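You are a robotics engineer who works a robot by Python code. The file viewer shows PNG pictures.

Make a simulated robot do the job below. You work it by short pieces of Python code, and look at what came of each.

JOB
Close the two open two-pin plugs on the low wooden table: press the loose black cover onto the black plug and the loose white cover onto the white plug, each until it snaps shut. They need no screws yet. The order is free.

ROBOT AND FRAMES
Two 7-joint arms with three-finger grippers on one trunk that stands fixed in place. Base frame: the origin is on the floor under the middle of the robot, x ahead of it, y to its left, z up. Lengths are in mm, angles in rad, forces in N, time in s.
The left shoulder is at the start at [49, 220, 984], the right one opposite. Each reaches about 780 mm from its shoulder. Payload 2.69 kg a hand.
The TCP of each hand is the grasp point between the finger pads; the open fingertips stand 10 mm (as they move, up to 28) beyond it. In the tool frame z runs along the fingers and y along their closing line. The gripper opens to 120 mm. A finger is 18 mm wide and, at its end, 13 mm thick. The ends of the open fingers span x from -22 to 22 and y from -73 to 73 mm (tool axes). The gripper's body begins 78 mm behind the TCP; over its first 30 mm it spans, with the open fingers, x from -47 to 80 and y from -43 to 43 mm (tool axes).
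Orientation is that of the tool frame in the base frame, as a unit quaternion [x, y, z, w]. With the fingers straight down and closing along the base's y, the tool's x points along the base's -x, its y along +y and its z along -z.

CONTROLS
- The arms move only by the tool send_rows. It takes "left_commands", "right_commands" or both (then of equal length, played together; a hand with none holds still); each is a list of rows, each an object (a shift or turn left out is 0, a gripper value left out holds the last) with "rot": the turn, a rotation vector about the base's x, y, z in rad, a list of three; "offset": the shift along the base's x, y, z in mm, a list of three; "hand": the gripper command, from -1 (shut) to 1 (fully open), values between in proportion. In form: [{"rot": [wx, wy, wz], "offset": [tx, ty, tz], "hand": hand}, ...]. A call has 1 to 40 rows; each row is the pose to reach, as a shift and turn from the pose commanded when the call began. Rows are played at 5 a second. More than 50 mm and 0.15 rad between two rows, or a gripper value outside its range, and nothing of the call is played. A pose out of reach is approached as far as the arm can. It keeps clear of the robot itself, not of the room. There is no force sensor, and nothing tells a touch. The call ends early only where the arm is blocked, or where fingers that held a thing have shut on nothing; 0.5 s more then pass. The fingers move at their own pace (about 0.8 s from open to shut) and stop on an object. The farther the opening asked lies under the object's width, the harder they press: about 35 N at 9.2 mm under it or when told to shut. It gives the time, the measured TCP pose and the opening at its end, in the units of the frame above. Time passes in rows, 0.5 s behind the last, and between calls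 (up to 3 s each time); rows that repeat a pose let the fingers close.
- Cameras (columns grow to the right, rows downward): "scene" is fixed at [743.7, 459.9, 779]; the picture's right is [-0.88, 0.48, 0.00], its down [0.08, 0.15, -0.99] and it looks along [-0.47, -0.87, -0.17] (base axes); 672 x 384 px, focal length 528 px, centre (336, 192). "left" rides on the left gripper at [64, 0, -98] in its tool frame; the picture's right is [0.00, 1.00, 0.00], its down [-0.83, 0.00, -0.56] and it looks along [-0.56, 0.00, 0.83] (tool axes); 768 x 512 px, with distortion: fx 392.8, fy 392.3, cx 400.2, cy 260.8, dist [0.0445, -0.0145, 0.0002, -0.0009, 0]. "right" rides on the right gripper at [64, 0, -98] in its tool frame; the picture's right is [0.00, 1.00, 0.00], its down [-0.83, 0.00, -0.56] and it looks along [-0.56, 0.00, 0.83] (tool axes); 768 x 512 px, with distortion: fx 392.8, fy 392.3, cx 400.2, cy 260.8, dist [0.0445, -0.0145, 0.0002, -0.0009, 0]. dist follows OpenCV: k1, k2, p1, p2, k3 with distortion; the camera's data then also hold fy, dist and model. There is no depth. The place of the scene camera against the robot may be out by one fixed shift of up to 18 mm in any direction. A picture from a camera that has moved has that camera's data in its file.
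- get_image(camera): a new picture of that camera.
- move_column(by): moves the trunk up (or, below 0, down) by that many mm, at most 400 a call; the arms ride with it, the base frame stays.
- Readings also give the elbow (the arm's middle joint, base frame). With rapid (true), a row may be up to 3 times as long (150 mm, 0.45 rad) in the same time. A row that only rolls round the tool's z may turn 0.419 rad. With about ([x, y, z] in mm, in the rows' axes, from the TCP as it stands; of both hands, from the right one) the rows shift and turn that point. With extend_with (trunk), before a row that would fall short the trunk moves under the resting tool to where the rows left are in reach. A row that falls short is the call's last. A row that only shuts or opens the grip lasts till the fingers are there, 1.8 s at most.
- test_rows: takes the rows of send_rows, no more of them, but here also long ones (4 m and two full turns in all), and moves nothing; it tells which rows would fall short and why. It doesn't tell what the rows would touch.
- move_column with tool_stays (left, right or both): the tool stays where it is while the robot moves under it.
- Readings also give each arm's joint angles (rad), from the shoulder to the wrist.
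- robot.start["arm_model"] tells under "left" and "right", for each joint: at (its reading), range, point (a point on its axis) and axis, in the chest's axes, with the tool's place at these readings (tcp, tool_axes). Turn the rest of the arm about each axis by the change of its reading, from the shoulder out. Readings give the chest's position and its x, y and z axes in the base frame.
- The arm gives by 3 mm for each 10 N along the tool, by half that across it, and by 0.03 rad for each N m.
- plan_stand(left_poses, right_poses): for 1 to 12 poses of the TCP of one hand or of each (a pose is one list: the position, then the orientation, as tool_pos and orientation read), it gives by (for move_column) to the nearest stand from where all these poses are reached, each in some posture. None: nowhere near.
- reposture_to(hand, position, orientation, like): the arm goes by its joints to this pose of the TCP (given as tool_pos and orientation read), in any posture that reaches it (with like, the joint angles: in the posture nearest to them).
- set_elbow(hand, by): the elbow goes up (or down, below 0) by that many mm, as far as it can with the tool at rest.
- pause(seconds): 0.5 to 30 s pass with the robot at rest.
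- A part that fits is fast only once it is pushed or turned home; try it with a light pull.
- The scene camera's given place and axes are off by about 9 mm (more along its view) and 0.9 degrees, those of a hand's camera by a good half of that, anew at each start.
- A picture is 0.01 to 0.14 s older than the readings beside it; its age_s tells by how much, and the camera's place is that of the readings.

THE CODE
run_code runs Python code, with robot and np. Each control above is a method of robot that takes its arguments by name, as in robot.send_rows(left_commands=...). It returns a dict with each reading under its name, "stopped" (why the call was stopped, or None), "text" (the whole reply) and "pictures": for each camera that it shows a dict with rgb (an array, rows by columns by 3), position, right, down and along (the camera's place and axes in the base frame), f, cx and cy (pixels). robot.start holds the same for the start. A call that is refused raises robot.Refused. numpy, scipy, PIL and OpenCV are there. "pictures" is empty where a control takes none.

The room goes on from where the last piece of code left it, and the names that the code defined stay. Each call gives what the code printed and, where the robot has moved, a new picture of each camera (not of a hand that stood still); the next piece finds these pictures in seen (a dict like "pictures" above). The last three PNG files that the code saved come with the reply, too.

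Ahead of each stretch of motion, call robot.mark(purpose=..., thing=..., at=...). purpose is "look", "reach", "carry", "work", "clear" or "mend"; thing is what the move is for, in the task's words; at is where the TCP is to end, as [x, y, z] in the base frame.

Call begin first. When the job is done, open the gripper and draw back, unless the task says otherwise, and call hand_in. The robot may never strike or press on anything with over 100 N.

Request:
begin()

```text
The code runs in /workdir/runs/start0.
t: 0.0
left_tool_pos: [441.1, 4.2, 797.8]
left_orientation: [0.001, 1.0, 0.0, -0.002]
left_finger_gap: 119.9
left_joint angles: [2.447, 0.127, 1.094, 1.501, 2.063, 1.227, -1.96]
left_elbow: [318.9, 233.6, 1093.7]
right_tool_pos: [306.9, -301.4, 721.4]
right_orientation: [0.0, 1.0, 0.0, 0.001]
right_finger_gap: 119.8
right_joint angles: [2.96, 0.134, -0.272, 2.335, 0.297, -0.18, -0.592]
right_elbow: [238.2, -265.0, 1201.5]
trunk travel left (down, up): [-354.0, 84.0]
chest position: [30.8, -0.5, 990.8]
chest axes: [[0.9048, 0.0, -0.4258], [0.0, 1.0, 0.0], [0.4258, 0.0, 0.9048]]
at 0 s; pictures: scene, right, left
```

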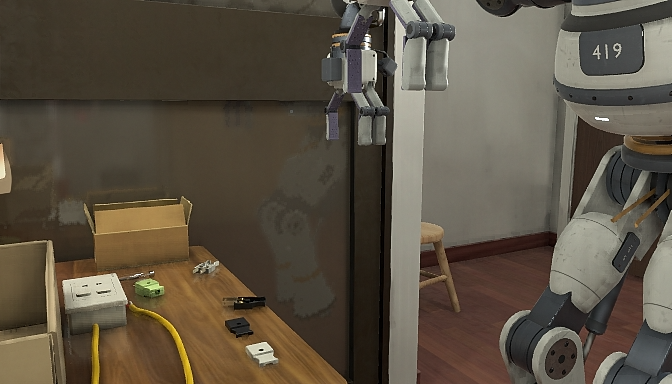

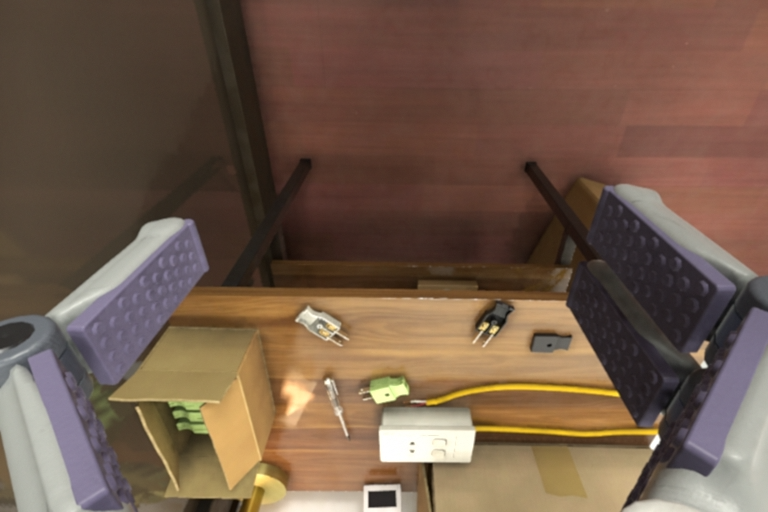

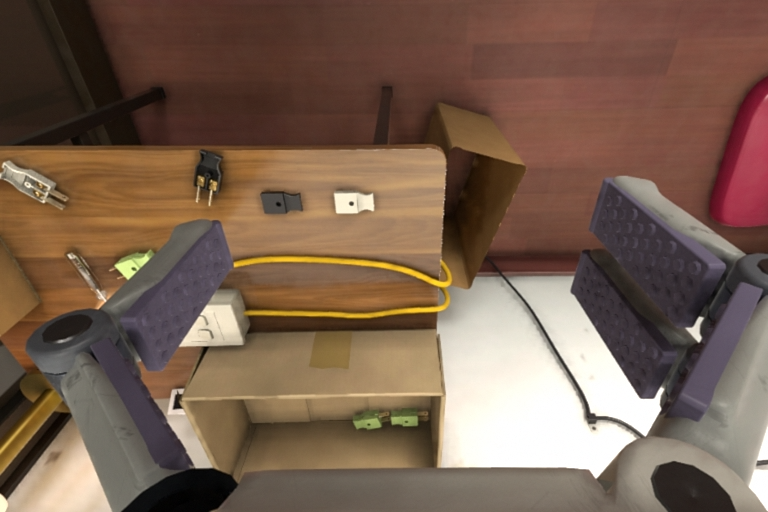

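```python
import cv2, json
from PIL import Image
S=robot.start
print(S.keys())
for k,p in S['pictures'].items():
    print(k,{a:b for a,b in p.items() if a!='rgb'})
print(S['text'])
print(S['arm_model'])
def crop(p,box,s,name):
    im=Image.fromarray(p['rgb']).crop(box); im=im.resize((im.width*s,im.height*s),Image.BICUBIC); im.save(name)
P0=S['pictures']
crop(P0['scene'],(170,240,300,384),7,'a.png')
crop(P0['left'],(170,135,400,235),5,'b.png')
crop(P0['right'],(280,280,590,370),4,'c.png')
```

```text
dict_keys(['stopped', 'text', 't', 'left_tool_pos', 'left_orientation', 'left_finger_gap', 'left_joint angles', 'left_elbow', 'right_tool_pos', 'right_orientation', 'right_finger_gap', 'right_joint angles', 'right_elbow', 'trunk travel left (down, up)', 'chest position', 'chest axes', 'pictures', 'arm_model'])
scene {'position': array([743.7, 459.9, 779. ]), 'right': array([-0.8792,  0.4764,  0.    ]), 'down': array([ 0.0803,  0.1482, -0.9857]), 'along': array([-0.4696, -0.8667, -0.1685]), 'f': 527.5, 'cx': 336.0, 'cy': 192.0, 'age_s': 0.103}
right {'position': array([ 242.4, -301.1,  818.9]), 'right': array([-3.2e-03,  1.0e+00, -7.0e-04]), 'down': array([0.8312, 0.003 , 0.5561]), 'along': array([ 0.5561,  0.0011, -0.8312]), 'f': 392.8, 'cx': 400.2, 'cy': 260.8, 'fy': 392.3, 'dist': array([ 0.0445, -0.0145,  0.0002, -0.0009,  0.    ]), 'model': 'radial', 'age_s': 0.073}
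left {'position': array([375.8,   4.2, 894.9]), 'right': array([4.3e-03, 1.0e+00, 2.0e-04]), 'down': array([ 0.8317, -0.0037,  0.5552]), 'along': array([ 0.5552, -0.0023, -0.8317]), 'f': 392.8, 'cx': 400.2, 'cy': 260.8, 'fy': 392.3, 'dist': array([ 0.0445, -0.0145,  0.0002, -0.0009,  0.    ]), 'model': 'radial', 'age_s': 0.095}
t: 0.0
left_tool_pos: [441.1, 4.2, 797.8]
left_orientation: [0.001, 1.0, 0.0, -0.002]
left_finger_gap: 119.9
left_joint angles: [2.447, 0.127, 1.094, 1.501, 2.063, 1.227, -1.96]
left_elbow: [318.9, 233.6, 1093.7]
right_tool_pos: [306.9, -301.4, 721.4]
right_orientation: [0.0, 1.0, 0.0, 0.001]
right_finger_gap: 119.8
right_joint angles: [2.96, 0.134, -0.272, 2.335, 0.297, -0.18, -0.592]
right_elbow: [238.2, -265.0, 1201.5]
trunk travel left (down, up): [-354.0, 84.0]
chest position: [30.8, -0.5, 990.8]
chest axes: [[0.9048, 0.0, -0.4258], [0.0, 1.0, 0.0], [0.4258, 0.0, 0.9048]]
{'left': {'at': [2.44695, 0.12689, 1.09502, 1.50081, 2.06298, 1.22697, -1.96018], 'range': [[-1.15192, 2.96706], [-0.40143, 2.56563], [-2.56563, 2.56563], [0.03491, 2.51327], [-2.86234, 2.86234], [-2.00713, 2.00713], [-3.00197, 3.00197]], 'point': [[20.0, 154.2, 0.0], [20.0, 220.2, 0.0], [75.5, 231.3, 66.6], [216.9, 232.1, 216.1], [274.2, 162.5, 224.9], [359.6, 3.4, 196.9], [383.0, 3.4, 147.1]], 'axis': [[0.0, -1.0, 0.0], [-0.7683, 0.0, 0.6401], [-0.6349, -0.1266, -0.7621], [0.6458, 0.4544, -0.6135], [-0.4674, 0.8707, 0.1529], [0.8372, 0.3804, 0.3929], [-0.4249, 0.0002, 0.9053]], 'slides': [False, False, False, False, False, False, False], 'tcp': [453.3, 3.4, -2.6], 'tool_axes': [[-0.9053, -0.0008, -0.4249], [-0.0006, 1.0, -0.0005], [0.4249, -0.0002, -0.9053]]}, 'right': {'at': [2.96008, 0.13474, -0.27314, 2.33577, 0.29706, -0.18012, -0.59149], 'range': [[-1.15192, 2.96706],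 [-0.40143, 2.56563], [-2.56563, 2.56563], [0.03491, 2.51327], [-2.86234, 2.86234], [-2.00713, 2.00713], [-3.00197, 3.00197]], 'point': [[20.0, -154.2, 0.0], [20.0, -220.2, 0.0], [35.6, -232.0, 85.1], [98.7, -266.9, 277.9], [168.5, -283.5, 222.6], [269.9, -301.7, 71.6], [293.4, -301.7, 21.9]], 'axis': [[0.0, -1.0, 0.0], [0.9836, 0.0, -0.1806], [0.1789, -0.1343, 0.9747], [0.2886, 0.9542, 0.0785], [0.5547, -0.0998, -0.8261], [-0.5044, -0.8299, -0.2384], [0.4271, 0.0001, -0.9042]], 'slides': [False, False, False, False, False, False, False], 'tcp': [364.1, -301.7, -127.6], 'tool_axes': [[-0.9042, 0.0004, -0.4271], [0.0003, 1.0, 0.0003], [0.4271, 0.0001, -0.9042]]}}
at 0 s; pictures: a.png, b.png, c.png
```

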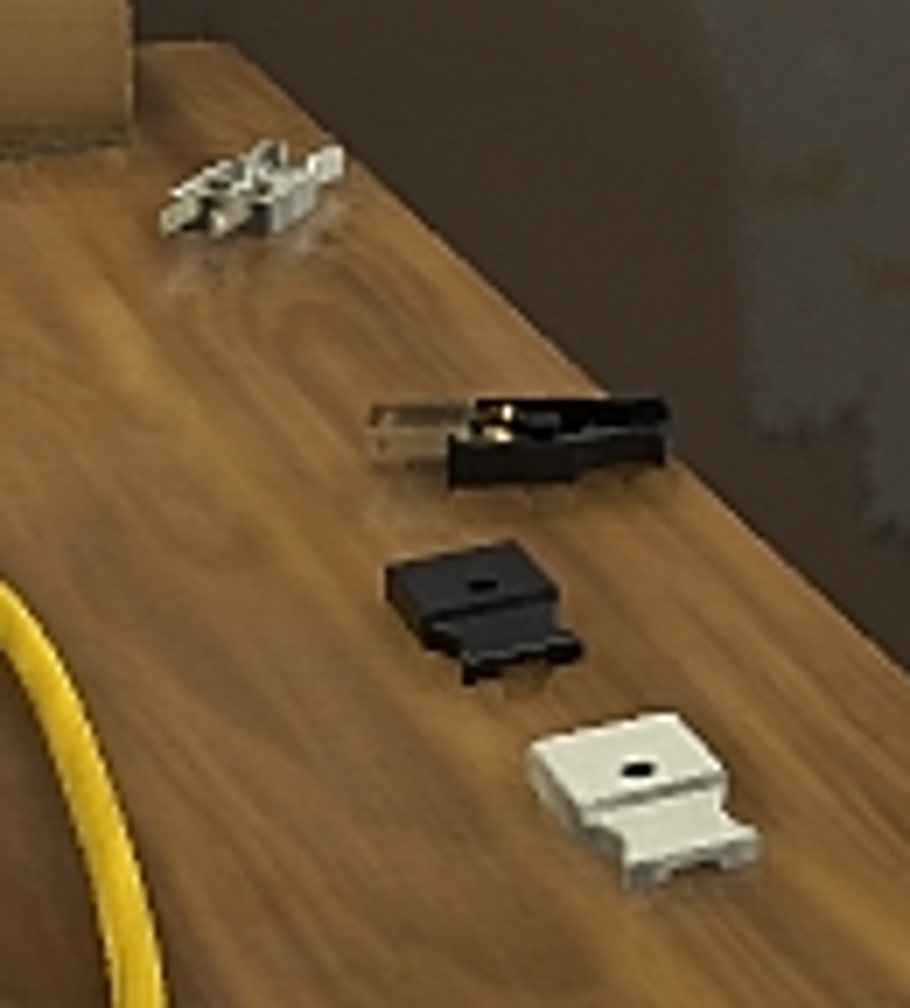

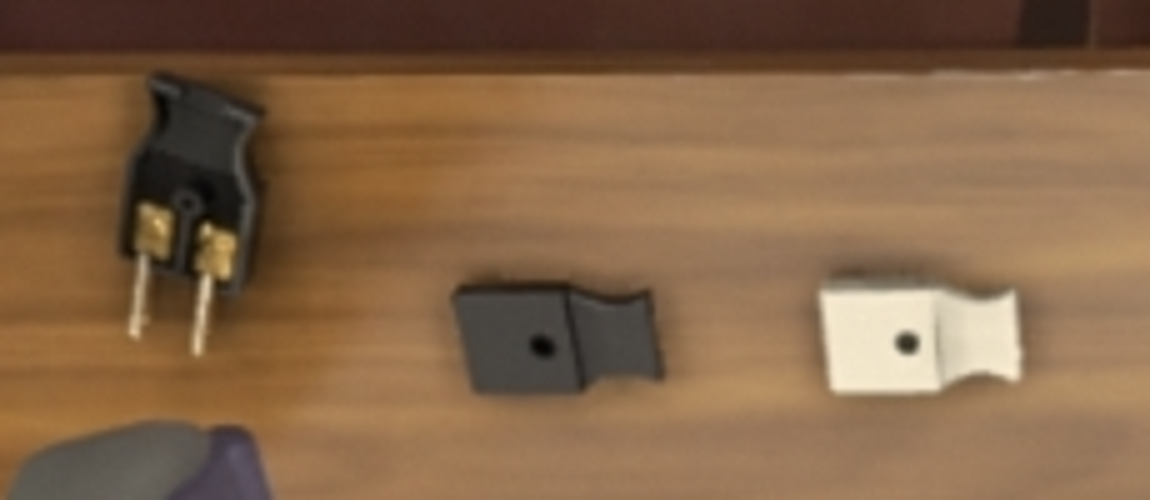

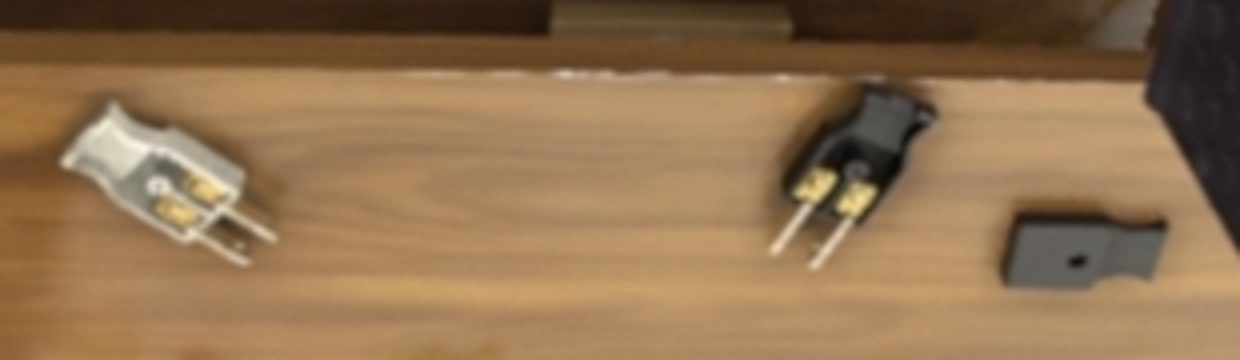

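```python
from scipy.spatial.transform import Rotation as Rot
from scipy.optimize import least_squares
np.set_printoptions(precision=3,suppress=True,linewidth=150)
def KD(p):
    K=np.array([[p['f'],0,p['cx']],[0,p.get('fy',p['f']),p['cy']],[0,0,1.]])
    D=np.array(p.get('dist',np.zeros(5)),float)
    return K,D
def Rc(p):
    M=np.array([p['right'],p['down'],p['along']],float).T
    u,s,vt=np.linalg.svd(M); return u@vt
def ray(p,uv):
    K,D=KD(p)
    n=cv2.undistortPoints(np.array([[uv]],float),K,D)[0,0]
    d=Rc(p)@np.array([n[0],n[1],1.]); return np.array(p['position'],float),d/np.linalg.norm(d)
def proj(p,X):
    K,D=KD(p); X=np.atleast_2d(np.array(X,float))
    Xc=(X-p['position'])@Rc(p)
    return cv2.projectPoints(Xc,np.zeros(3),np.zeros(3),K,D)[0][:,0]
def tri(obs):
    A=np.zeros((3,3));b=np.zeros(3)
    for p,uv in obs:
        o,d=ray(p,uv);M=np.eye(3)-np.outer(d,d);A+=M;b+=M@o
    X=np.linalg.solve(A,b)
    return X,[np.round(proj(p,X)[0]-uv,1) for p,uv in obs]
def onz(p,uv,z):
    o,d=ray(p,uv);return o+d*(z-o[2])/d[2]
sc=lambda x,y:(170+x/7-.5,240+y/7-.5)
lc=lambda x,y:(170+x/5-.5,135+y/5-.5)
rc=lambda x,y:(280+x/4-.5,280+y/4-.5)
s,l,r=P0['scene'],P0['left'],P0['right']
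print('bcover hole',tri([(s,sc(482,585)),(l,lc(542,346)),(r,rc(1077,261))]))
print('bcover hole lr',tri([(l,lc(542,346)),(r,rc(1077,261))]))
print('wcover hole',tri([(s,sc(636,769)),(l,lc(907,343))]))
print('bplug boss',tri([(s,sc(545,418)),(l,lc(187,203)),(r,rc(857,170))]))
print('bplug boss lr',tri([(l,lc(187,203)),(r,rc(857,170))]))
print('bpin',tri([(l,lc(135,336)),(r,rc(773,253))]))
print('bpin',tri([(l,lc(198,353)),(r,rc(813,267))]))
crop(l,(0,145,90,225),10,'a.png')
```

```text
bcover hole (array([ 559.631, -132.703,  509.3  ]), [array([-0.8,  2.3]), array([-4.9,  0.5]), array([ 4.3, -0.1])])
bcover hole lr (array([ 565.774, -132.063,  500.399]), [array([-1.1,  2.1]), array([ 1.1, -2. ])])
wcover hole (array([558.8  , -50.082, 512.748]), [array([1.7, 0.8]), array([-0.9,  1.7])])
bplug boss (array([ 525.853, -197.943,  511.144]), [array([-0.9,  2.4]), array([-5.8, -0.6]), array([4.1, 0.5])])
bplug boss lr (array([ 531.963, -198.648,  501.425]), [array([-0.8,  1.6]), array([ 0.8, -1.5])])
bpin (array([ 562.176, -218.111,  502.166]), [array([-1. ,  1.7]), array([ 0.8, -1.8])])
bpin (array([ 566.69 , -206.18 ,  502.313]), [array([-1.3,  2.2]), array([ 1.1, -2.2])])
at 0 s; pictures: a.png
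```

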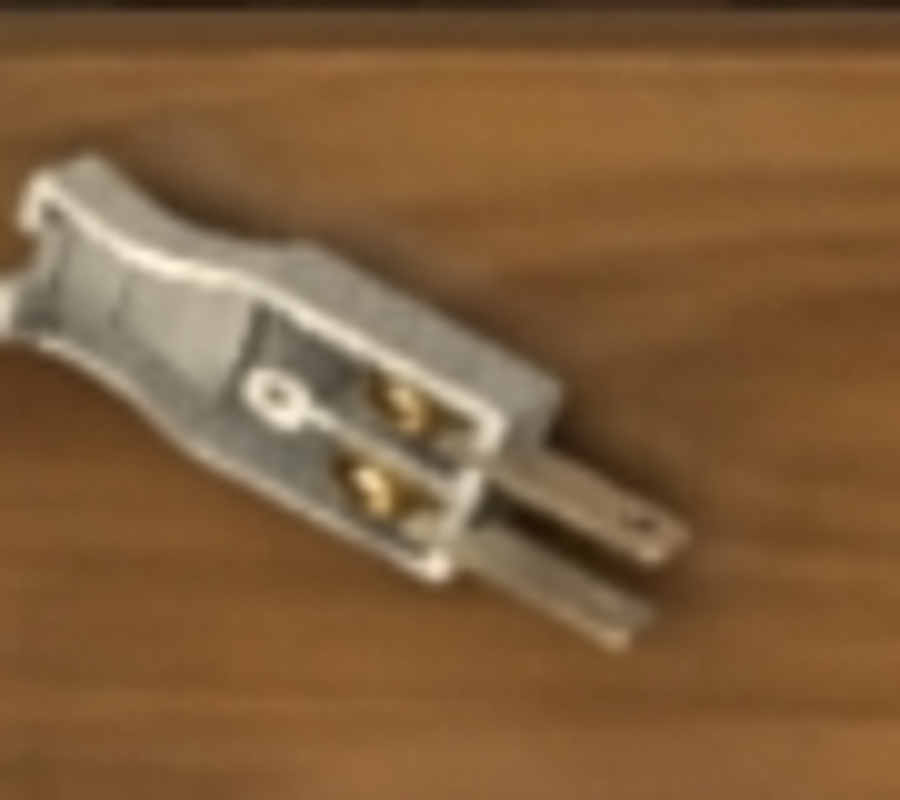

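```python
lw=lambda x,y:(x/10-.5,145+y/10-.5)
print('wplug boss lr',tri([(l,lw(275,398)),(r,rc(159,187))]))
print('wpin',tri([(l,lw(655,557)),(r,rc(276,240))]))
print('wpin',tri([(l,lw(620,640)),(r,rc(249,265))]))
for nm,pts in dict(bc=[(455,292),(567,290),(650,292),(662,378),(584,390),(474,393)],wc=[(821,291),(935,289),(1016,291),(1020,379),(940,390),(832,391)]).items():
    print(nm,np.array([onz(l,lc(*q),500) for q in pts]))
R0=np.diag([-1.,1,-1])
def Rh(h): return Rot.from_euler('z',h,degrees=True).as_matrix()@R0
def pose(p,h): return list(map(float,p))+list(map(float,Rot.from_matrix(Rh(h)).as_quat()))
rp=[pose([566,-136,518],-90),pose([566,-58,518],-90),pose([535,-200,525],-22),pose([530,-385,525],45),pose([566,-58,620],-90),pose([530,-385,620],45)]
print(robot.plan_stand(right_poses=rp)['text'])
print(robot.plan_stand(left_poses=rp)['text'])
print(robot.plan_stand(left_poses=[rp[0],rp[2]])['text'])
```

```text
wplug boss lr (array([ 543.883, -389.167,  497.004]), [array([-0.7,  0.9]), array([ 0.5, -0.9])])
wpin (array([ 561.608, -357.737,  498.942]), [array([-1. ,  1.2]), array([ 0.7, -1.3])])
wpin (array([ 571.448, -366.069,  498.967]), [array([-1. ,  1.2]), array([ 0.7, -1.3])])
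bc [[ 550.722 -146.84   500.   ]
 [ 550.243 -122.835  500.   ]
 [ 550.706 -105.127  500.   ]
 [ 571.243 -105.545  500.   ]
 [ 574.178 -123.217  500.   ]
 [ 574.899 -147.601  500.   ]]
wc [[550.505 -68.32  500.   ]
 [550.086 -43.694 500.   ]
 [550.598 -26.222 500.   ]
 [571.67  -26.264 500.   ]
 [574.332 -44.216 500.   ]
 [574.517 -68.28  500.   ]]
by: -300.0
by: None
by: None
at 0 s; pictures: scene
```

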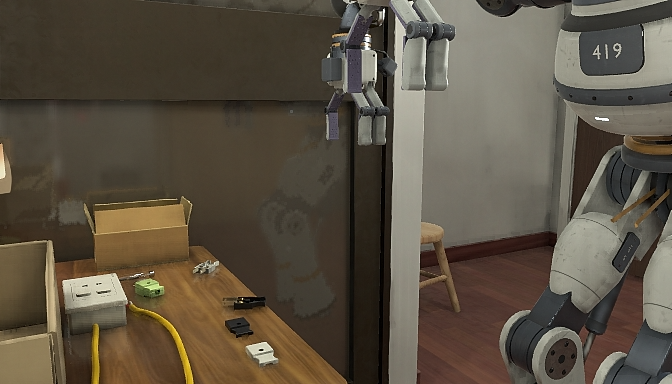

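```python
for q in rp: print(q[:3],robot.plan_stand(right_poses=[q])['text'])
rp2=[pose([566,-136,518],90),pose([566,-58,518],90),pose([535,-200,525],158),pose([548,-385,525],230)]
for q in rp2: print('flip',q[:3],robot.plan_stand(right_poses=[q])['text'])
AM=S['arm_model']
def fk(side,q,chest_p,chest_R):
    m=AM[side]; R=np.eye(3); t=np.zeros(3); pts=[]
    for i in range(7):
        a=np.array(m['axis'][i]);a/=np.linalg.norm(a); p=np.array(m['point'][i])
        pts.append(R@p+t)
        Ri=Rot.from_rotvec(a*(q[i]-m['at'][i])).as_matrix()
        t=R@(p-Ri@p)+t; R=R@Ri
    tcp=R@np.array(m['tcp'])+t; TR=R@np.array(m['tool_axes']).T
    return chest_R@tcp+chest_p, chest_R@TR, np.array([chest_R@p+chest_p for p in pts])
cp=np.array(S['chest position']);cR=np.array(S['chest axes']).T
for sd in ['left','right']:
    print(fk(sd,S[sd+'_joint angles'],cp,cR))
print(robot.test_rows(right_commands=[{'offset':[170,110,30],'rot':[0,0,-1.0]}])['text'])
print(robot.test_rows(right_commands=[{'offset':[259,165,-100],'rot':[0,0,-1.57]}])['text'])
print(robot.test_rows(left_commands=[{'offset':[-60,200,0],'rot':[0,0,0]}])['text'])
```

```text
[566.0, -136.0, 518.0] by: -300.0
[566.0, -58.0, 518.0] by: -300.0
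[535.0, -200.0, 525.0] by: -200.0
[530.0, -385.0, 525.0] by: -300.0
[566.0, -58.0, 620.0] by: -200.0
[530.0, -385.0, 620.0] by: -200.0
flip [566.0, -136.0, 518.0] by: -300.0
flip [566.0, -58.0, 518.0] by: -300.0
flip [535.0, -200.0, 525.0] by: -200.0
flip [548.0, -385.0, 525.0] by: -300.0
(array([439.87 ,   3.273, 795.188]), array([[-1.   , -0.001, -0.001],
       [-0.001,  1.   ,  0.001],
       [ 0.001,  0.001, -1.   ]]), array([[  48.896,  153.7  ,  982.284],
       [  48.896,  219.7  ,  982.284],
       [ 127.468,  230.81 , 1018.915],
       [ 319.069,  231.645, 1093.96 ],
       [ 374.684,  162.081, 1077.45 ],
       [ 440.08 ,    3.063, 1015.593],
       [ 440.037,    3.115,  960.571]]))
(array([ 306.409, -301.961,  720.386]), array([[-1.   , -0.002,  0.002],
       [-0.002,  1.   , -0.   ],
       [-0.002, -0.   , -1.   ]]), array([[  48.896, -154.7  ,  982.284],
       [  48.896, -220.7  ,  982.284],
       [  99.257, -232.436, 1052.643],
       [ 238.481, -267.156, 1200.229],
       [ 278.176, -283.715, 1120.507],
       [ 305.798, -301.907,  940.732],
       [ 305.948, -301.921,  885.757]]))
every row is in reach
every row is in reach
every row is in reach
at 0 s; pictures: scene
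```

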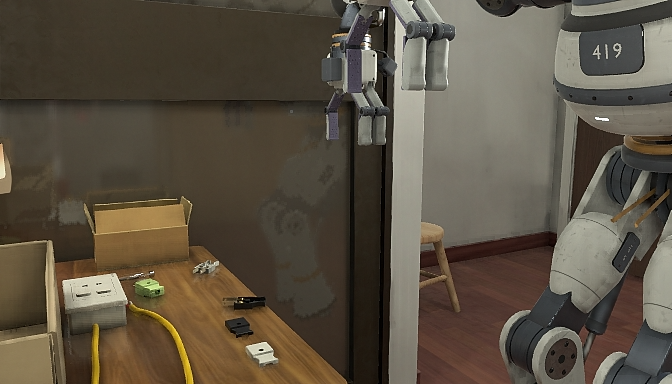

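```python
p0=np.array(S['right_tool_pos'])
for p,h in [([566,-136,518],-90),([566,-58,518],-90),([535,-200,520],-22),([548,-385,520],50),([566,-136,570],-90)]:
    print(p,robot.test_rows(right_commands=[{'offset':list(np.array(p)-p0),'rot':[0,0,np.radians(h)]}])['text'])
crop(s,(300,0,470,160),6,'a.png')
crop(s,(470,0,672,384),3,'b.png')
```

```text
[566, -136, 518] right hand would fall short: row 1 (row 1: the arm is stretched; short by 16.0 mm and 0.07 rad; the last pose is in reach with the trunk moved by -150.0 mm; with extend_with the robot looks for a place from which the rows are in reach)
[566, -58, 518] right hand would fall short: row 1 (row 1: the arm would meet the robot's body; short by 172.0 mm and 0.663 rad; the last pose is in reach with the trunk moved by -200.0 mm; with extend_with the robot looks for a place from which the rows are in reach)
[535, -200, 520] every row is in reach
[548, -385, 520] right hand would fall short: row 1 (row 1: the arm is stretched; short by 17.0 mm and 0.035 rad; the last pose is in reach with the trunk moved by -150.0 mm; with extend_with the robot looks for a place from which the rows are in reach)
[566, -136, 570] every row is in reach
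at 0 s; pictures: scene, a.png, b.png
```

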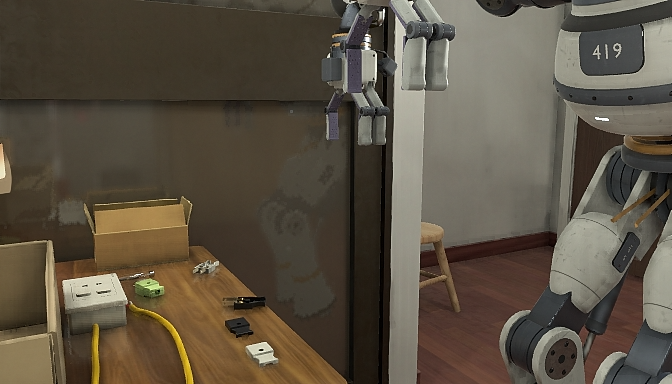

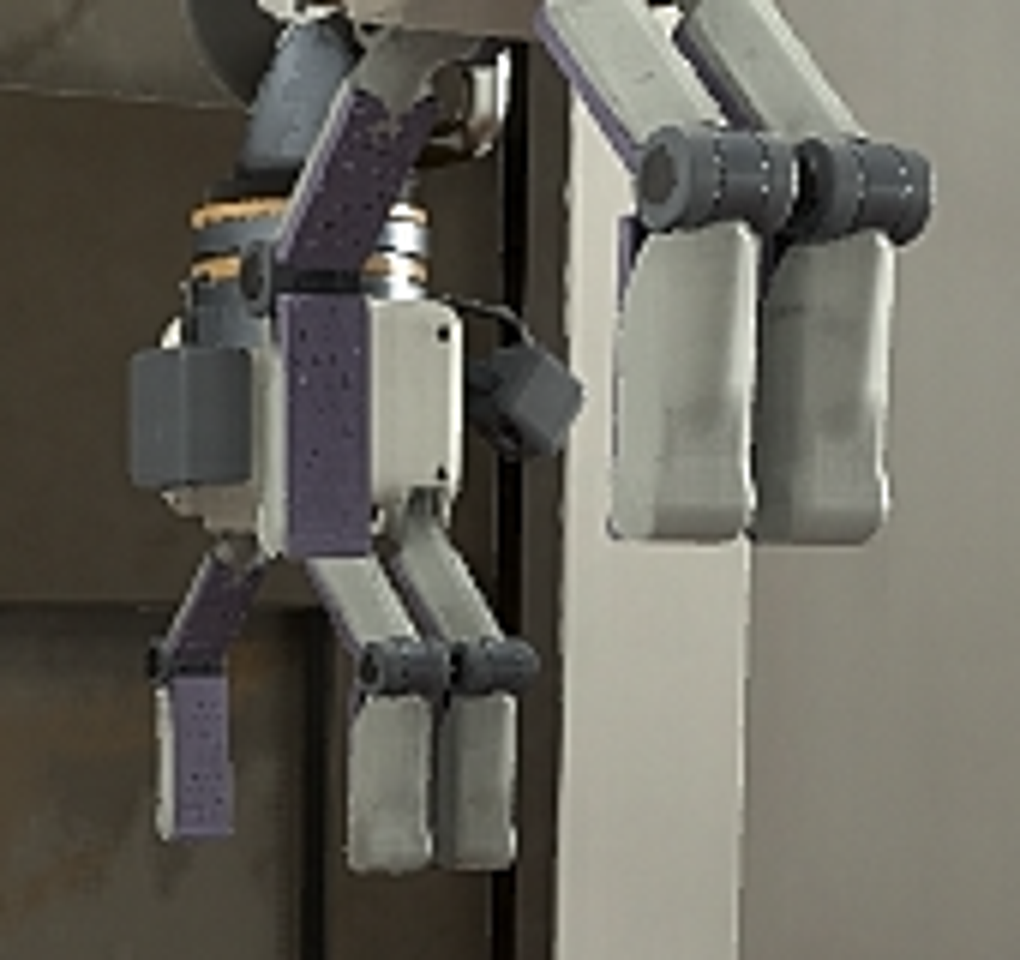

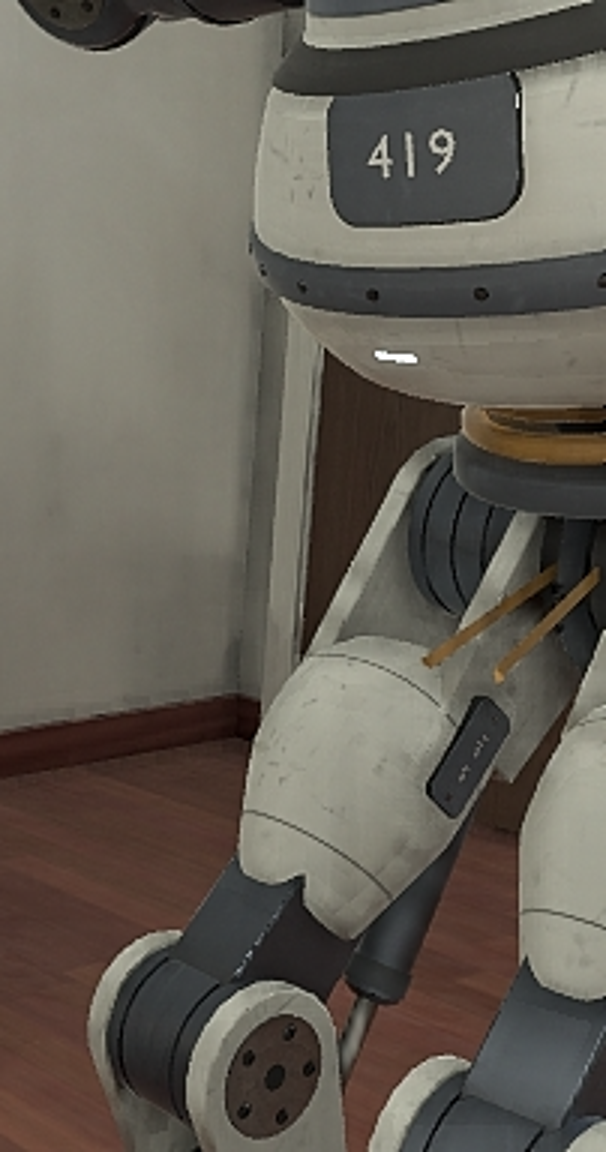

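```python
print('wall floor',onz(r,(285,255),0),onz(r,(242,2),0),onz(r,(222,2),0),onz(r,(198,2),0))
print('table edge',onz(r,(200,293),490),onz(r,(560,300),490),onz(l,(443,160),490))
print('box corners',onz(r,(262,333),490),onz(r,(275,415),490))
print('box top near',tri([(r,(238,375)),(s,(187,226))]))
print('flap',tri([(r,(220,402)),(s,(192,203))]))
def gapcmd(g): return g/60.-1
CMD={'right':[np.array(S['right_tool_pos']),Rh(0)],'left':[np.array(S['left_tool_pos']),Rh(0)]}
def ease(t): return t*t*(3-2*t)
def mkrows(side,p,R,n,g0=None,g1=None,via=None,hold=0):
    p0,R0_=CMD[side]; p=np.array(p,float)
    rv=Rot.from_matrix(R@R0_.T).as_rotvec(); rows=[]
    cps=[p0]+([np.array(v,float) for v in via] if via else [])+[p]
    for i in range(1,n+1):
        t=ease(i/n); c=list(cps)
        while len(c)>1: c=[c[k]*(1-t)+c[k+1]*t for k in range(len(c)-1)]
        row={'offset':[float(x) for x in c[0]-p0],'rot':[float(x) for x in rv*t]}
        if g1 is not None: row['hand']=float(gapcmd(g1 if g0 is None else g0+(g1-g0)*t))
        rows.append(row)
    return rows+[dict(rows[-1]) for _ in range(hold)]
def show(o):
    print(o['text'])
rr=mkrows('right',[520,-150,690],Rh(-70),12,g1=48)
ll=mkrows('left',[400,220,720],Rh(0),12)
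print(robot.test_rows(right_commands=rr,left_commands=ll)['text'])
```

```text
wall floor [ 773.999 -584.954    0.   ] [ 256.353 -572.678    0.   ] [ 256.891 -606.719    0.   ] [ 257.568 -647.472    0.   ]
table edge [ 504.054 -511.343  490.   ] [ 512.409 -129.179  490.   ] [518.237  48.843 490.   ]
box corners [ 562.141 -457.794  490.   ] [ 713.307 -468.42   490.   ]
box top near (array([ 544.298, -455.036,  564.813]), [array([-0. ,  0.1]), array([0., 0.])])
flap (array([ 533.341, -454.663,  603.992]), [array([-0.6,  1.3]), array([0.4, 0.5])])
every row is in reach
at 0 s; pictures: scene
```

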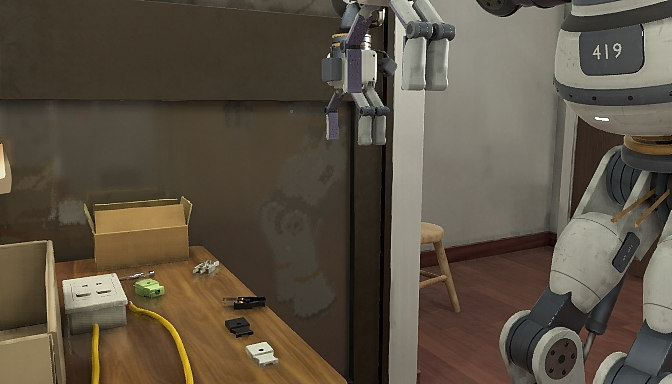

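```python
LOG=[]
def rec(o,name):
    g=robot.get_image(camera='right'); 
    e=dict(name=name,pic=g['pictures']['right'],pos=np.array(g.get('right_tool_pos',o['right_tool_pos'])),q=np.array(g.get('right_orientation',o['right_orientation'])),gap=g.get('right_finger_gap',o['right_finger_gap']),cmd=[CMD['right'][0].copy(),CMD['right'][1].copy()],o=o)
    LOG.append(e); return e
LOG.append(dict(name='start',pic=r,pos=np.array(S['right_tool_pos']),q=np.array(S['right_orientation']),gap=S['right_finger_gap'],cmd=[CMD['right'][0].copy(),CMD['right'][1].copy()],o=S))
robot.mark(purpose='reach',thing='the loose black cover',at=[520,-150,690])
o=robot.send_rows(right_commands=rr,left_commands=ll)
CMD['right']=[np.array([520,-150,690.]),Rh(-70)];CMD['left']=[np.array([400,220,720.]),Rh(0)]
show(o); e=rec(o,'w1'); print({a:b for a,b in e['pic'].items() if a!='rgb'})
```

```text
Traceback (most recent call last):
  File "code7", line 9, in <module>
    o=robot.send_rows(right_commands=rr,left_commands=ll)
Refused: row 6 steps farther than a row can; nothing moved
at 0 s; pictures: scene
```

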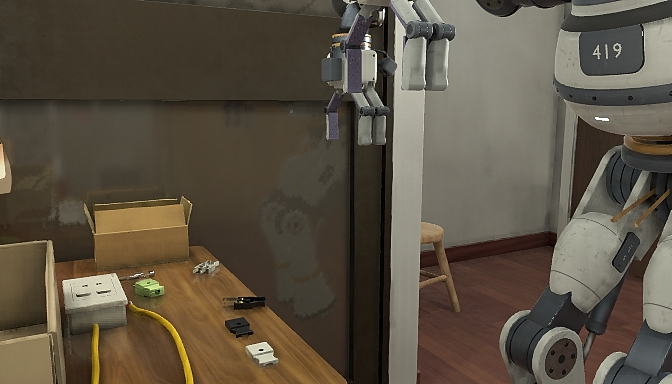

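```python
rr=mkrows('right',[520,-150,690],Rh(-70),14,g1=48)
ll=mkrows('left',[400,220,720],Rh(0),14)
robot.mark(purpose='reach',thing='the loose black cover',at=[520,-150,690])
o=robot.send_rows(right_commands=rr,left_commands=ll)
CMD['right']=[np.array([520,-150,690.]),Rh(-70)];CMD['left']=[np.array([400,220,720.]),Rh(0)]
show(o); e=rec(o,'w1'); print({a:b for a,b in e['pic'].items() if a!='rgb'})
```

```text
t: 3.3
left_tool_pos: [399.4, 218.9, 719.0]
left_orientation: [0.001, 1.0, -0.001, -0.002]
left_finger_gap: 119.9
left_joint angles: [2.501, 0.766, 0.78, 1.99, 1.744, 1.045, -2.103]
left_elbow: [254.5, 409.0, 1069.2]
right_tool_pos: [518.0, -149.4, 690.4]
right_orientation: [0.575, 0.818, -0.001, 0.001]
right_finger_gap: 47.9
right_joint angles: [2.475, -0.305, -0.178, 1.297, 0.421, -0.784, 1.114]
right_elbow: [312.4, -134.5, 1082.6]
left joints allow a turn about the tool's z of: [0.873, -5.76]
right joints allow a turn about the tool's z of: [0.349, -4.887]
trunk travel left (down, up): [-354.0, 84.0]
chest position: [30.8, -0.4, 990.3]
chest axes: [[0.9044, 0.0, -0.4266], [0.0, 1.0, 0.0], [0.4266, 0.0001, 0.9044]]
{'position': array([498. , -89.6, 788.8]), 'right': array([ 0.94 ,  0.341, -0.004]), 'down': array([ 0.285, -0.78 ,  0.556]), 'along': array([ 0.187, -0.524, -0.831]), 'f': 392.8, 'cx': 400.2, 'cy': 260.8, 'fy': 392.3, 'dist': array([ 0.044, -0.015,  0.   , -0.001,  0.   ]), 'model': 'radial', 'age_s': 0.104}
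at 3 s; pictures: scene, right, left
```

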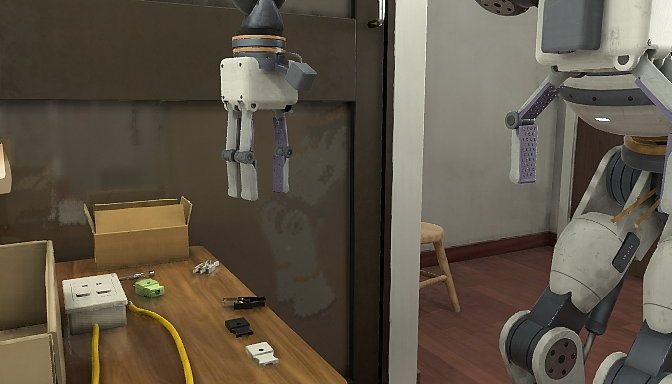

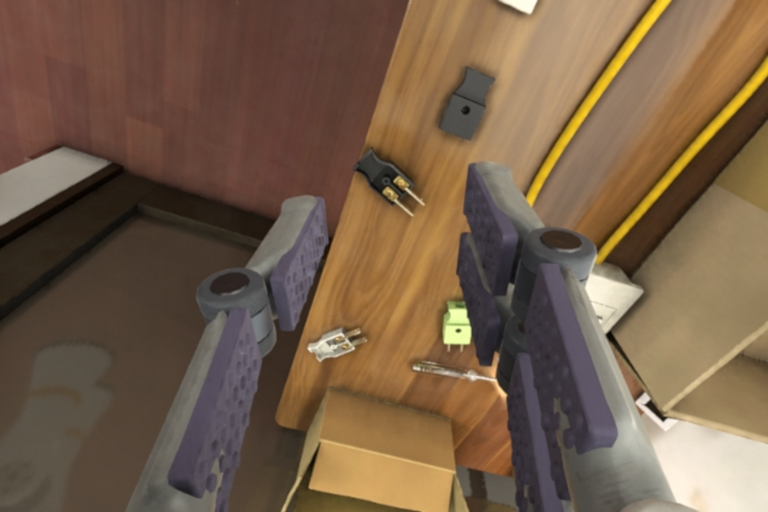

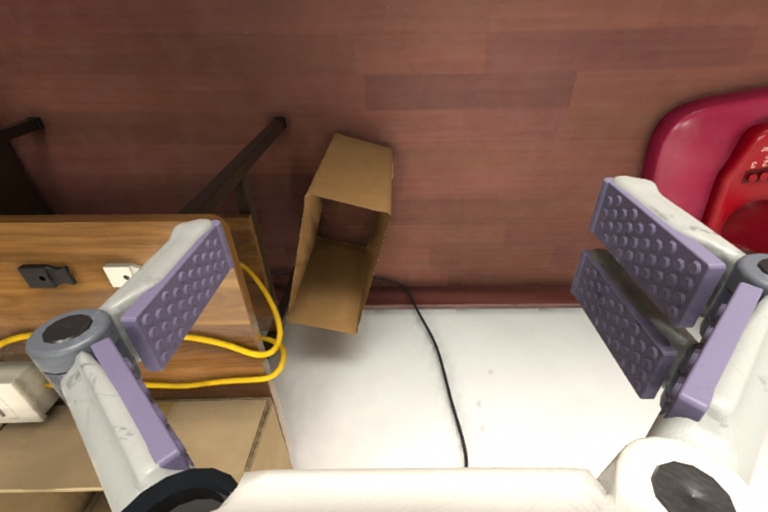

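```python
def trow(p,h,h0):
    return robot.test_rows(right_commands=[{'offset':[float(x) for x in np.array(p)-CMD['right'][0]],'rot':[0,0,float(np.radians(h-h0))]}])['text']
for h in [-90,-95,-105,-120,-150]:
    print(h,trow([520,-150,690],h,-70)); print('   ',trow([564,-136,600],h,-70))
r1=LOG[-1]['pic']
crop(r1,(340,50,520,230),5,'a.png')
crop(r1,(270,300,480,512),5,'b.png')
```

```text
-90 every row is in reach
    every row is in reach
-95 every row is in reach
    every row is in reach
-105 every row is in reach
    every row is in reach
-120 every row is in reach
    every row is in reach
-150 every row is in reach
    every row is in reach
at 3 s; pictures: scene, a.png, b.png
```

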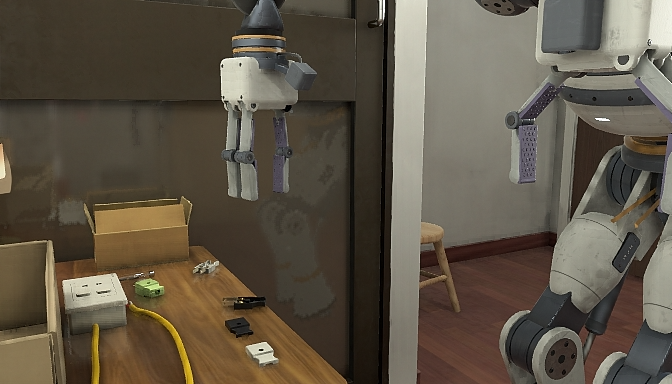

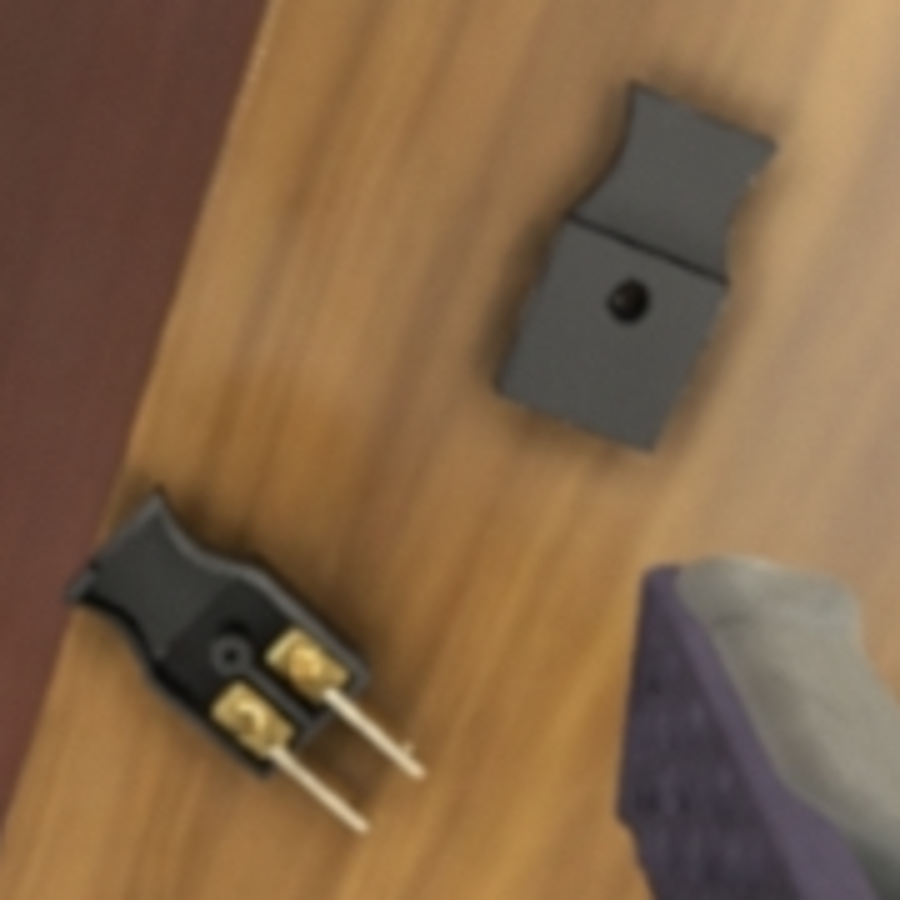

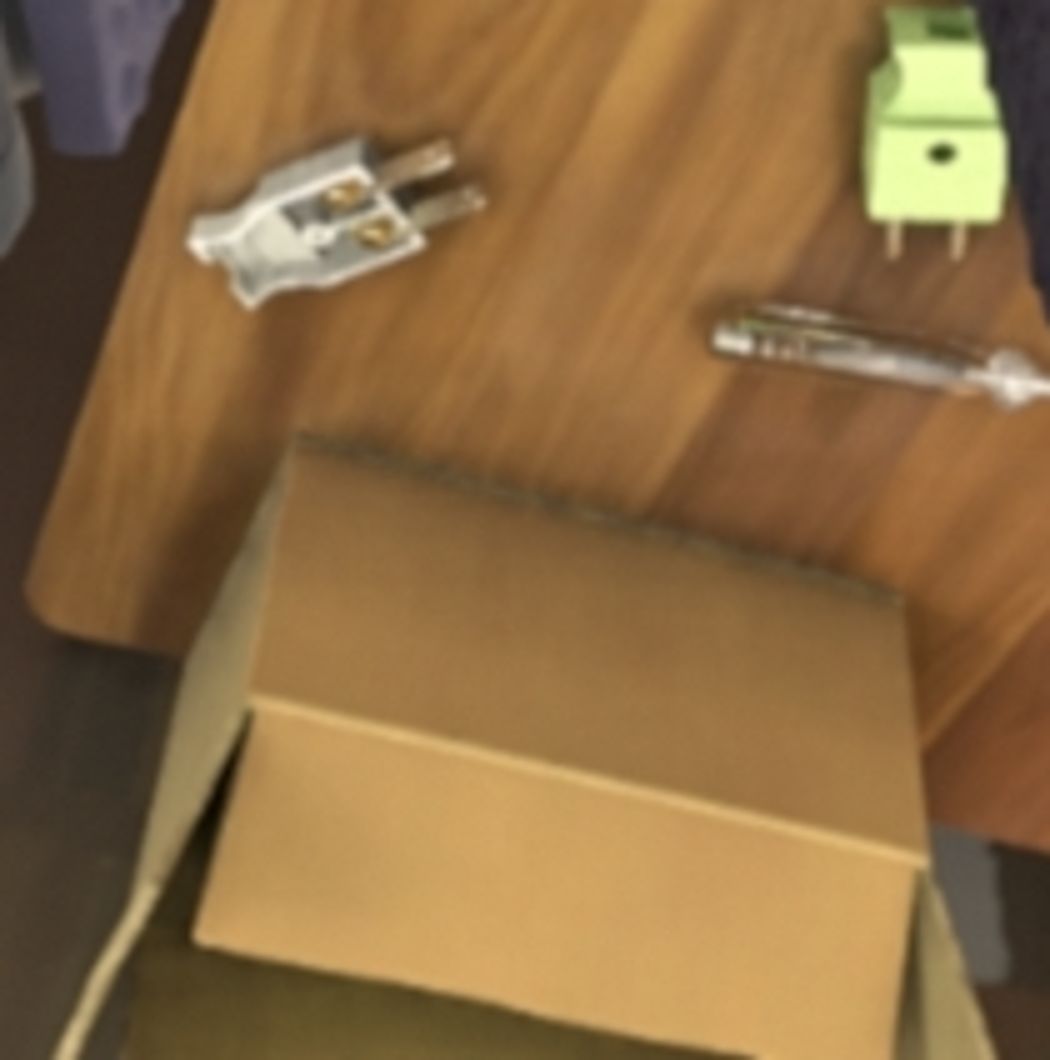

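```python
rp=[pose([564,-136,518],-90),pose([564,-58,518],-90),pose([535,-200,520],-22),pose([548,-385,520],50),pose([520,-150,690],-70),pose([548,-385,620],50)]
print(robot.plan_stand(right_poses=rp,left_poses=[pose([400,220,720],0)]*len(rp))['text'])
a5=lambda x,y:(340+x/5-.5,50+y/5-.5)
b5=lambda x,y:(270+x/5-.5,300+y/5-.5)
print('bc hole',tri([(r1,a5(628,302)),(r,rc(1077,261))]))
print('b boss',tri([(r1,a5(230,655)),(r,rc(857,170))]))
print('w boss',tri([(r1,b5(320,238)),(r,rc(159,187))]))
print('box bottom',tri([(r1,b5(297,437)),(r,(259,329))]))
print('box top',tri([(r1,b5(250,700)),(r,(238,375))]))
print('box flap',tri([(r1,b5(197,940)),(r,(202,407))]))
print('box sideflap',tri([(r1,b5(148,890)),(r,(220,401))]))
```

```text
by: -200.0
bc hole (array([ 561.071, -135.908,  507.512]), [array([0.3, 1.1]), array([ 0.5, -0.4])])
b boss (array([ 525.976, -201.534,  509.778]), [array([0.3, 0.7]), array([ 0.4, -0.4])])
w boss (array([ 533.59 , -386.447,  509.422]), [array([-0., -0.]), array([-0.,  0.])])
box bottom (array([ 545.008, -454.655,  502.506]), [array([-0.2, -0.8]), array([-0.5,  0.7])])
box top (array([ 546.038, -456.001,  563.707]), [array([-0.1, -0.5]), array([-0.3,  0.4])])
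box flap (array([ 547.195, -475.824,  598.344]), [array([-0.1, -1. ]), array([-0.6,  1. ])])
box sideflap (array([ 534.445, -455.724,  601.63 ]), [array([-0.1, -0.8]), array([-0.5,  0.8])])
at 3 s; pictures: scene
```

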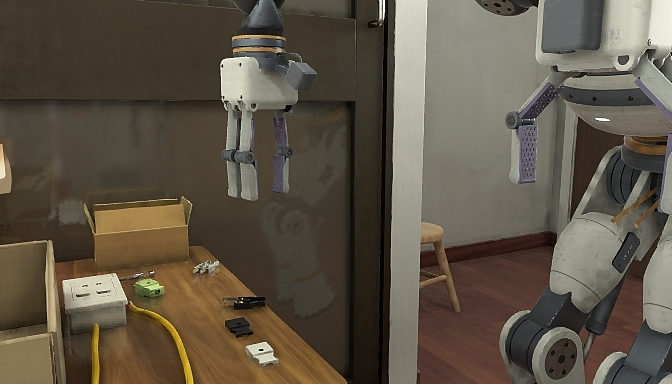

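```python
robot.mark(purpose='reach',thing='the loose black cover',at=[520,-150,690])
o=robot.move_column(by=-220,tool_stays='both')
show(o); e=rec(o,'w2')
for p,h in [([561,-139,528],-90),([561,-60,528],-90),([530,-203,528],-22),([537,-383,528],52),([537,-383,620],52),([561,-60,600],-90)]:
    print(p,h,trow(p,h,-70))
```

```text
t: 5.4
left_tool_pos: [399.4, 218.6, 719.4]
left_orientation: [0.0, 1.0, 0.0, -0.001]
left_finger_gap: 119.9
left_joint angles: [2.819, 0.85, 0.894, 2.061, 1.897, 1.264, -2.129]
left_elbow: [240.0, 424.5, 1014.4]
right_tool_pos: [518.2, -149.7, 690.9]
right_orientation: [0.575, 0.818, -0.001, 0.001]
right_finger_gap: 47.9
right_joint angles: [2.861, -0.319, -0.152, 1.435, 0.417, -0.899, 1.098]
right_elbow: [292.3, -131.3, 1058.8]
right hand out of reach, approached as far as the arm can: row 1
trunk travel left (down, up): [-265.0, 172.0]
chest position: [48.0, 1.1, 908.2]
chest axes: [[0.84, 0.0, -0.5426], [0.0, 1.0, 0.0], [0.5426, 0.0, 0.84]]
[561, -139, 528] -90 every row is in reach
[561, -60, 528] -90 every row is in reach
[530, -203, 528] -22 every row is in reach
[537, -383, 528] 52 every row is in reach
[537, -383, 620] 52 every row is in reach
[561, -60, 600] -90 every row is in reach
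at 5 s; pictures: scene
```

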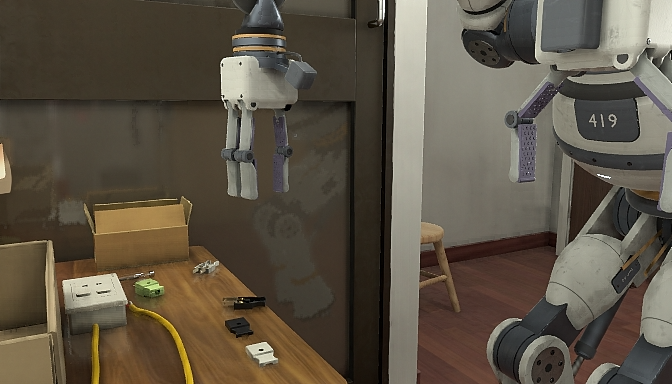

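```python
for p,h in [([575,-55,518],-90),([585,-50,510],-90),([545,-390,505],52),([535,-203,500],-22),([561,-139,580],-90)]:
    print(p,h,trow(p,h,-70))
r2=LOG[-1]['pic']
crop(r2,(260,180,350,340),6,'a.png')
crop(r2,(440,150,550,380),5,'b.png')
crop(r,(50,200,230,400),5,'c.png')
```

```text
[575, -55, 518] -90 every row is in reach
[585, -50, 510] -90 right hand would fall short: row 1 (row 1: the arm is stretched; short by 11.0 mm and 0.017 rad; the last pose is in reach with the trunk moved by -150.0 mm; with extend_with the robot looks for a place from which the rows are in reach)
[545, -390, 505] 52 every row is in reach
[535, -203, 500] -22 every row is in reach
[561, -139, 580] -90 every row is in reach
at 5 s; pictures: scene, a.png, b.png, c.png
```

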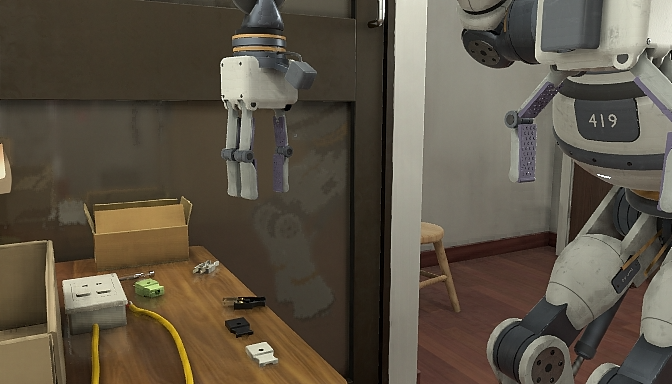

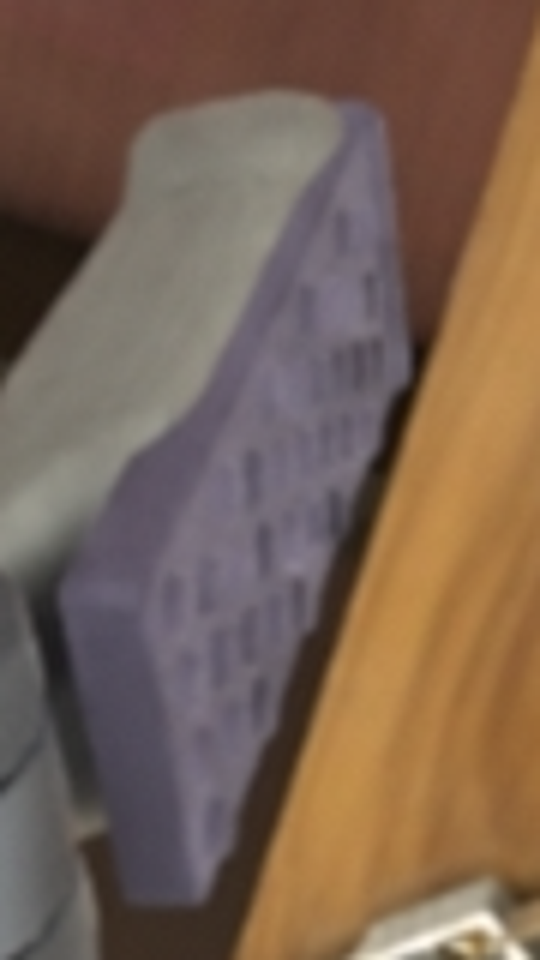

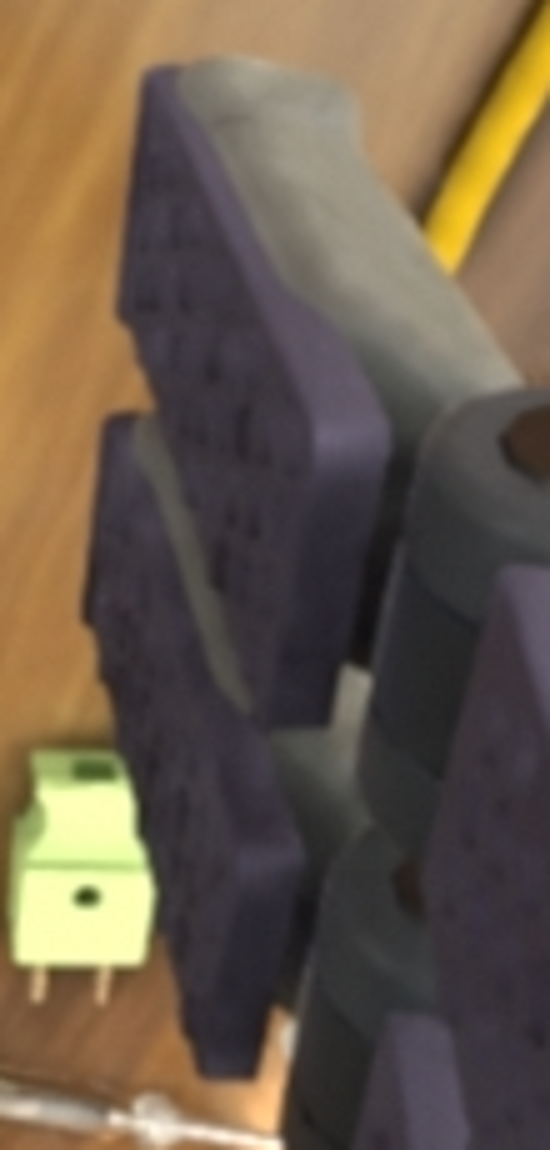

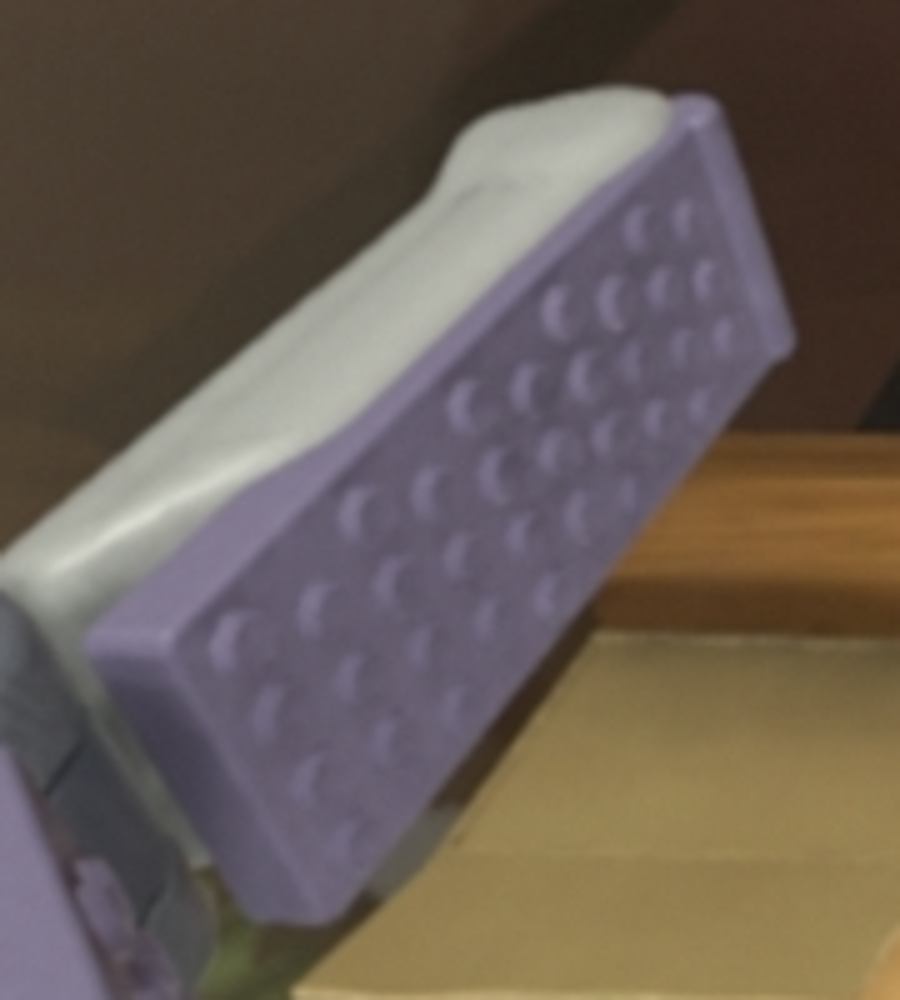

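```python
def go(p,R,n,name,**k):
    if np.isscalar(R): R=Rh(R)
    rows=mkrows('right',p,R,n,**k)
    o=robot.send_rows(right_commands=rows)
    CMD['right']=[np.array(p,float),R]
    e=rec(o,name)
    Rm=Rot.from_quat(e['q']).as_matrix()
    print(name,'stopped',o['stopped'],'pos',e['pos'],'err',e['pos']-p,'rot err deg',np.degrees(Rot.from_matrix(Rm@R.T).as_rotvec()),'gap',e['gap'])
    print('\n'.join(x for x in o['text'].split('\n') if not x.startswith('left') and not x.startswith('chest axes')))
    return e
robot.mark(purpose='reach',thing='the loose black cover',at=[562,-139,572])
e=go([562,-139,572],-90,7,'bh')
```

```text
bh stopped None pos [ 560.5 -138.8  570.1] err [-1.5  0.2 -1.9] rot err deg [-0.081  0.243 -0.162] gap 47.9
t: 7.2
right_tool_pos: [560.5, -138.8, 570.1]
right_orientation: [0.708, 0.706, -0.002, -0.001]
right_finger_gap: 47.9
right_joint angles: [2.443, -0.267, -0.154, 1.047, 0.3, -0.846, 1.581]
right_elbow: [343.8, -147.2, 950.1]
right joints allow a turn about the tool's z of: [0.873, -5.236]
trunk travel left (down, up): [-265.0, 172.0]
chest position: [50.2, 0.4, 906.3]
at 7 s; pictures: scene, right
```

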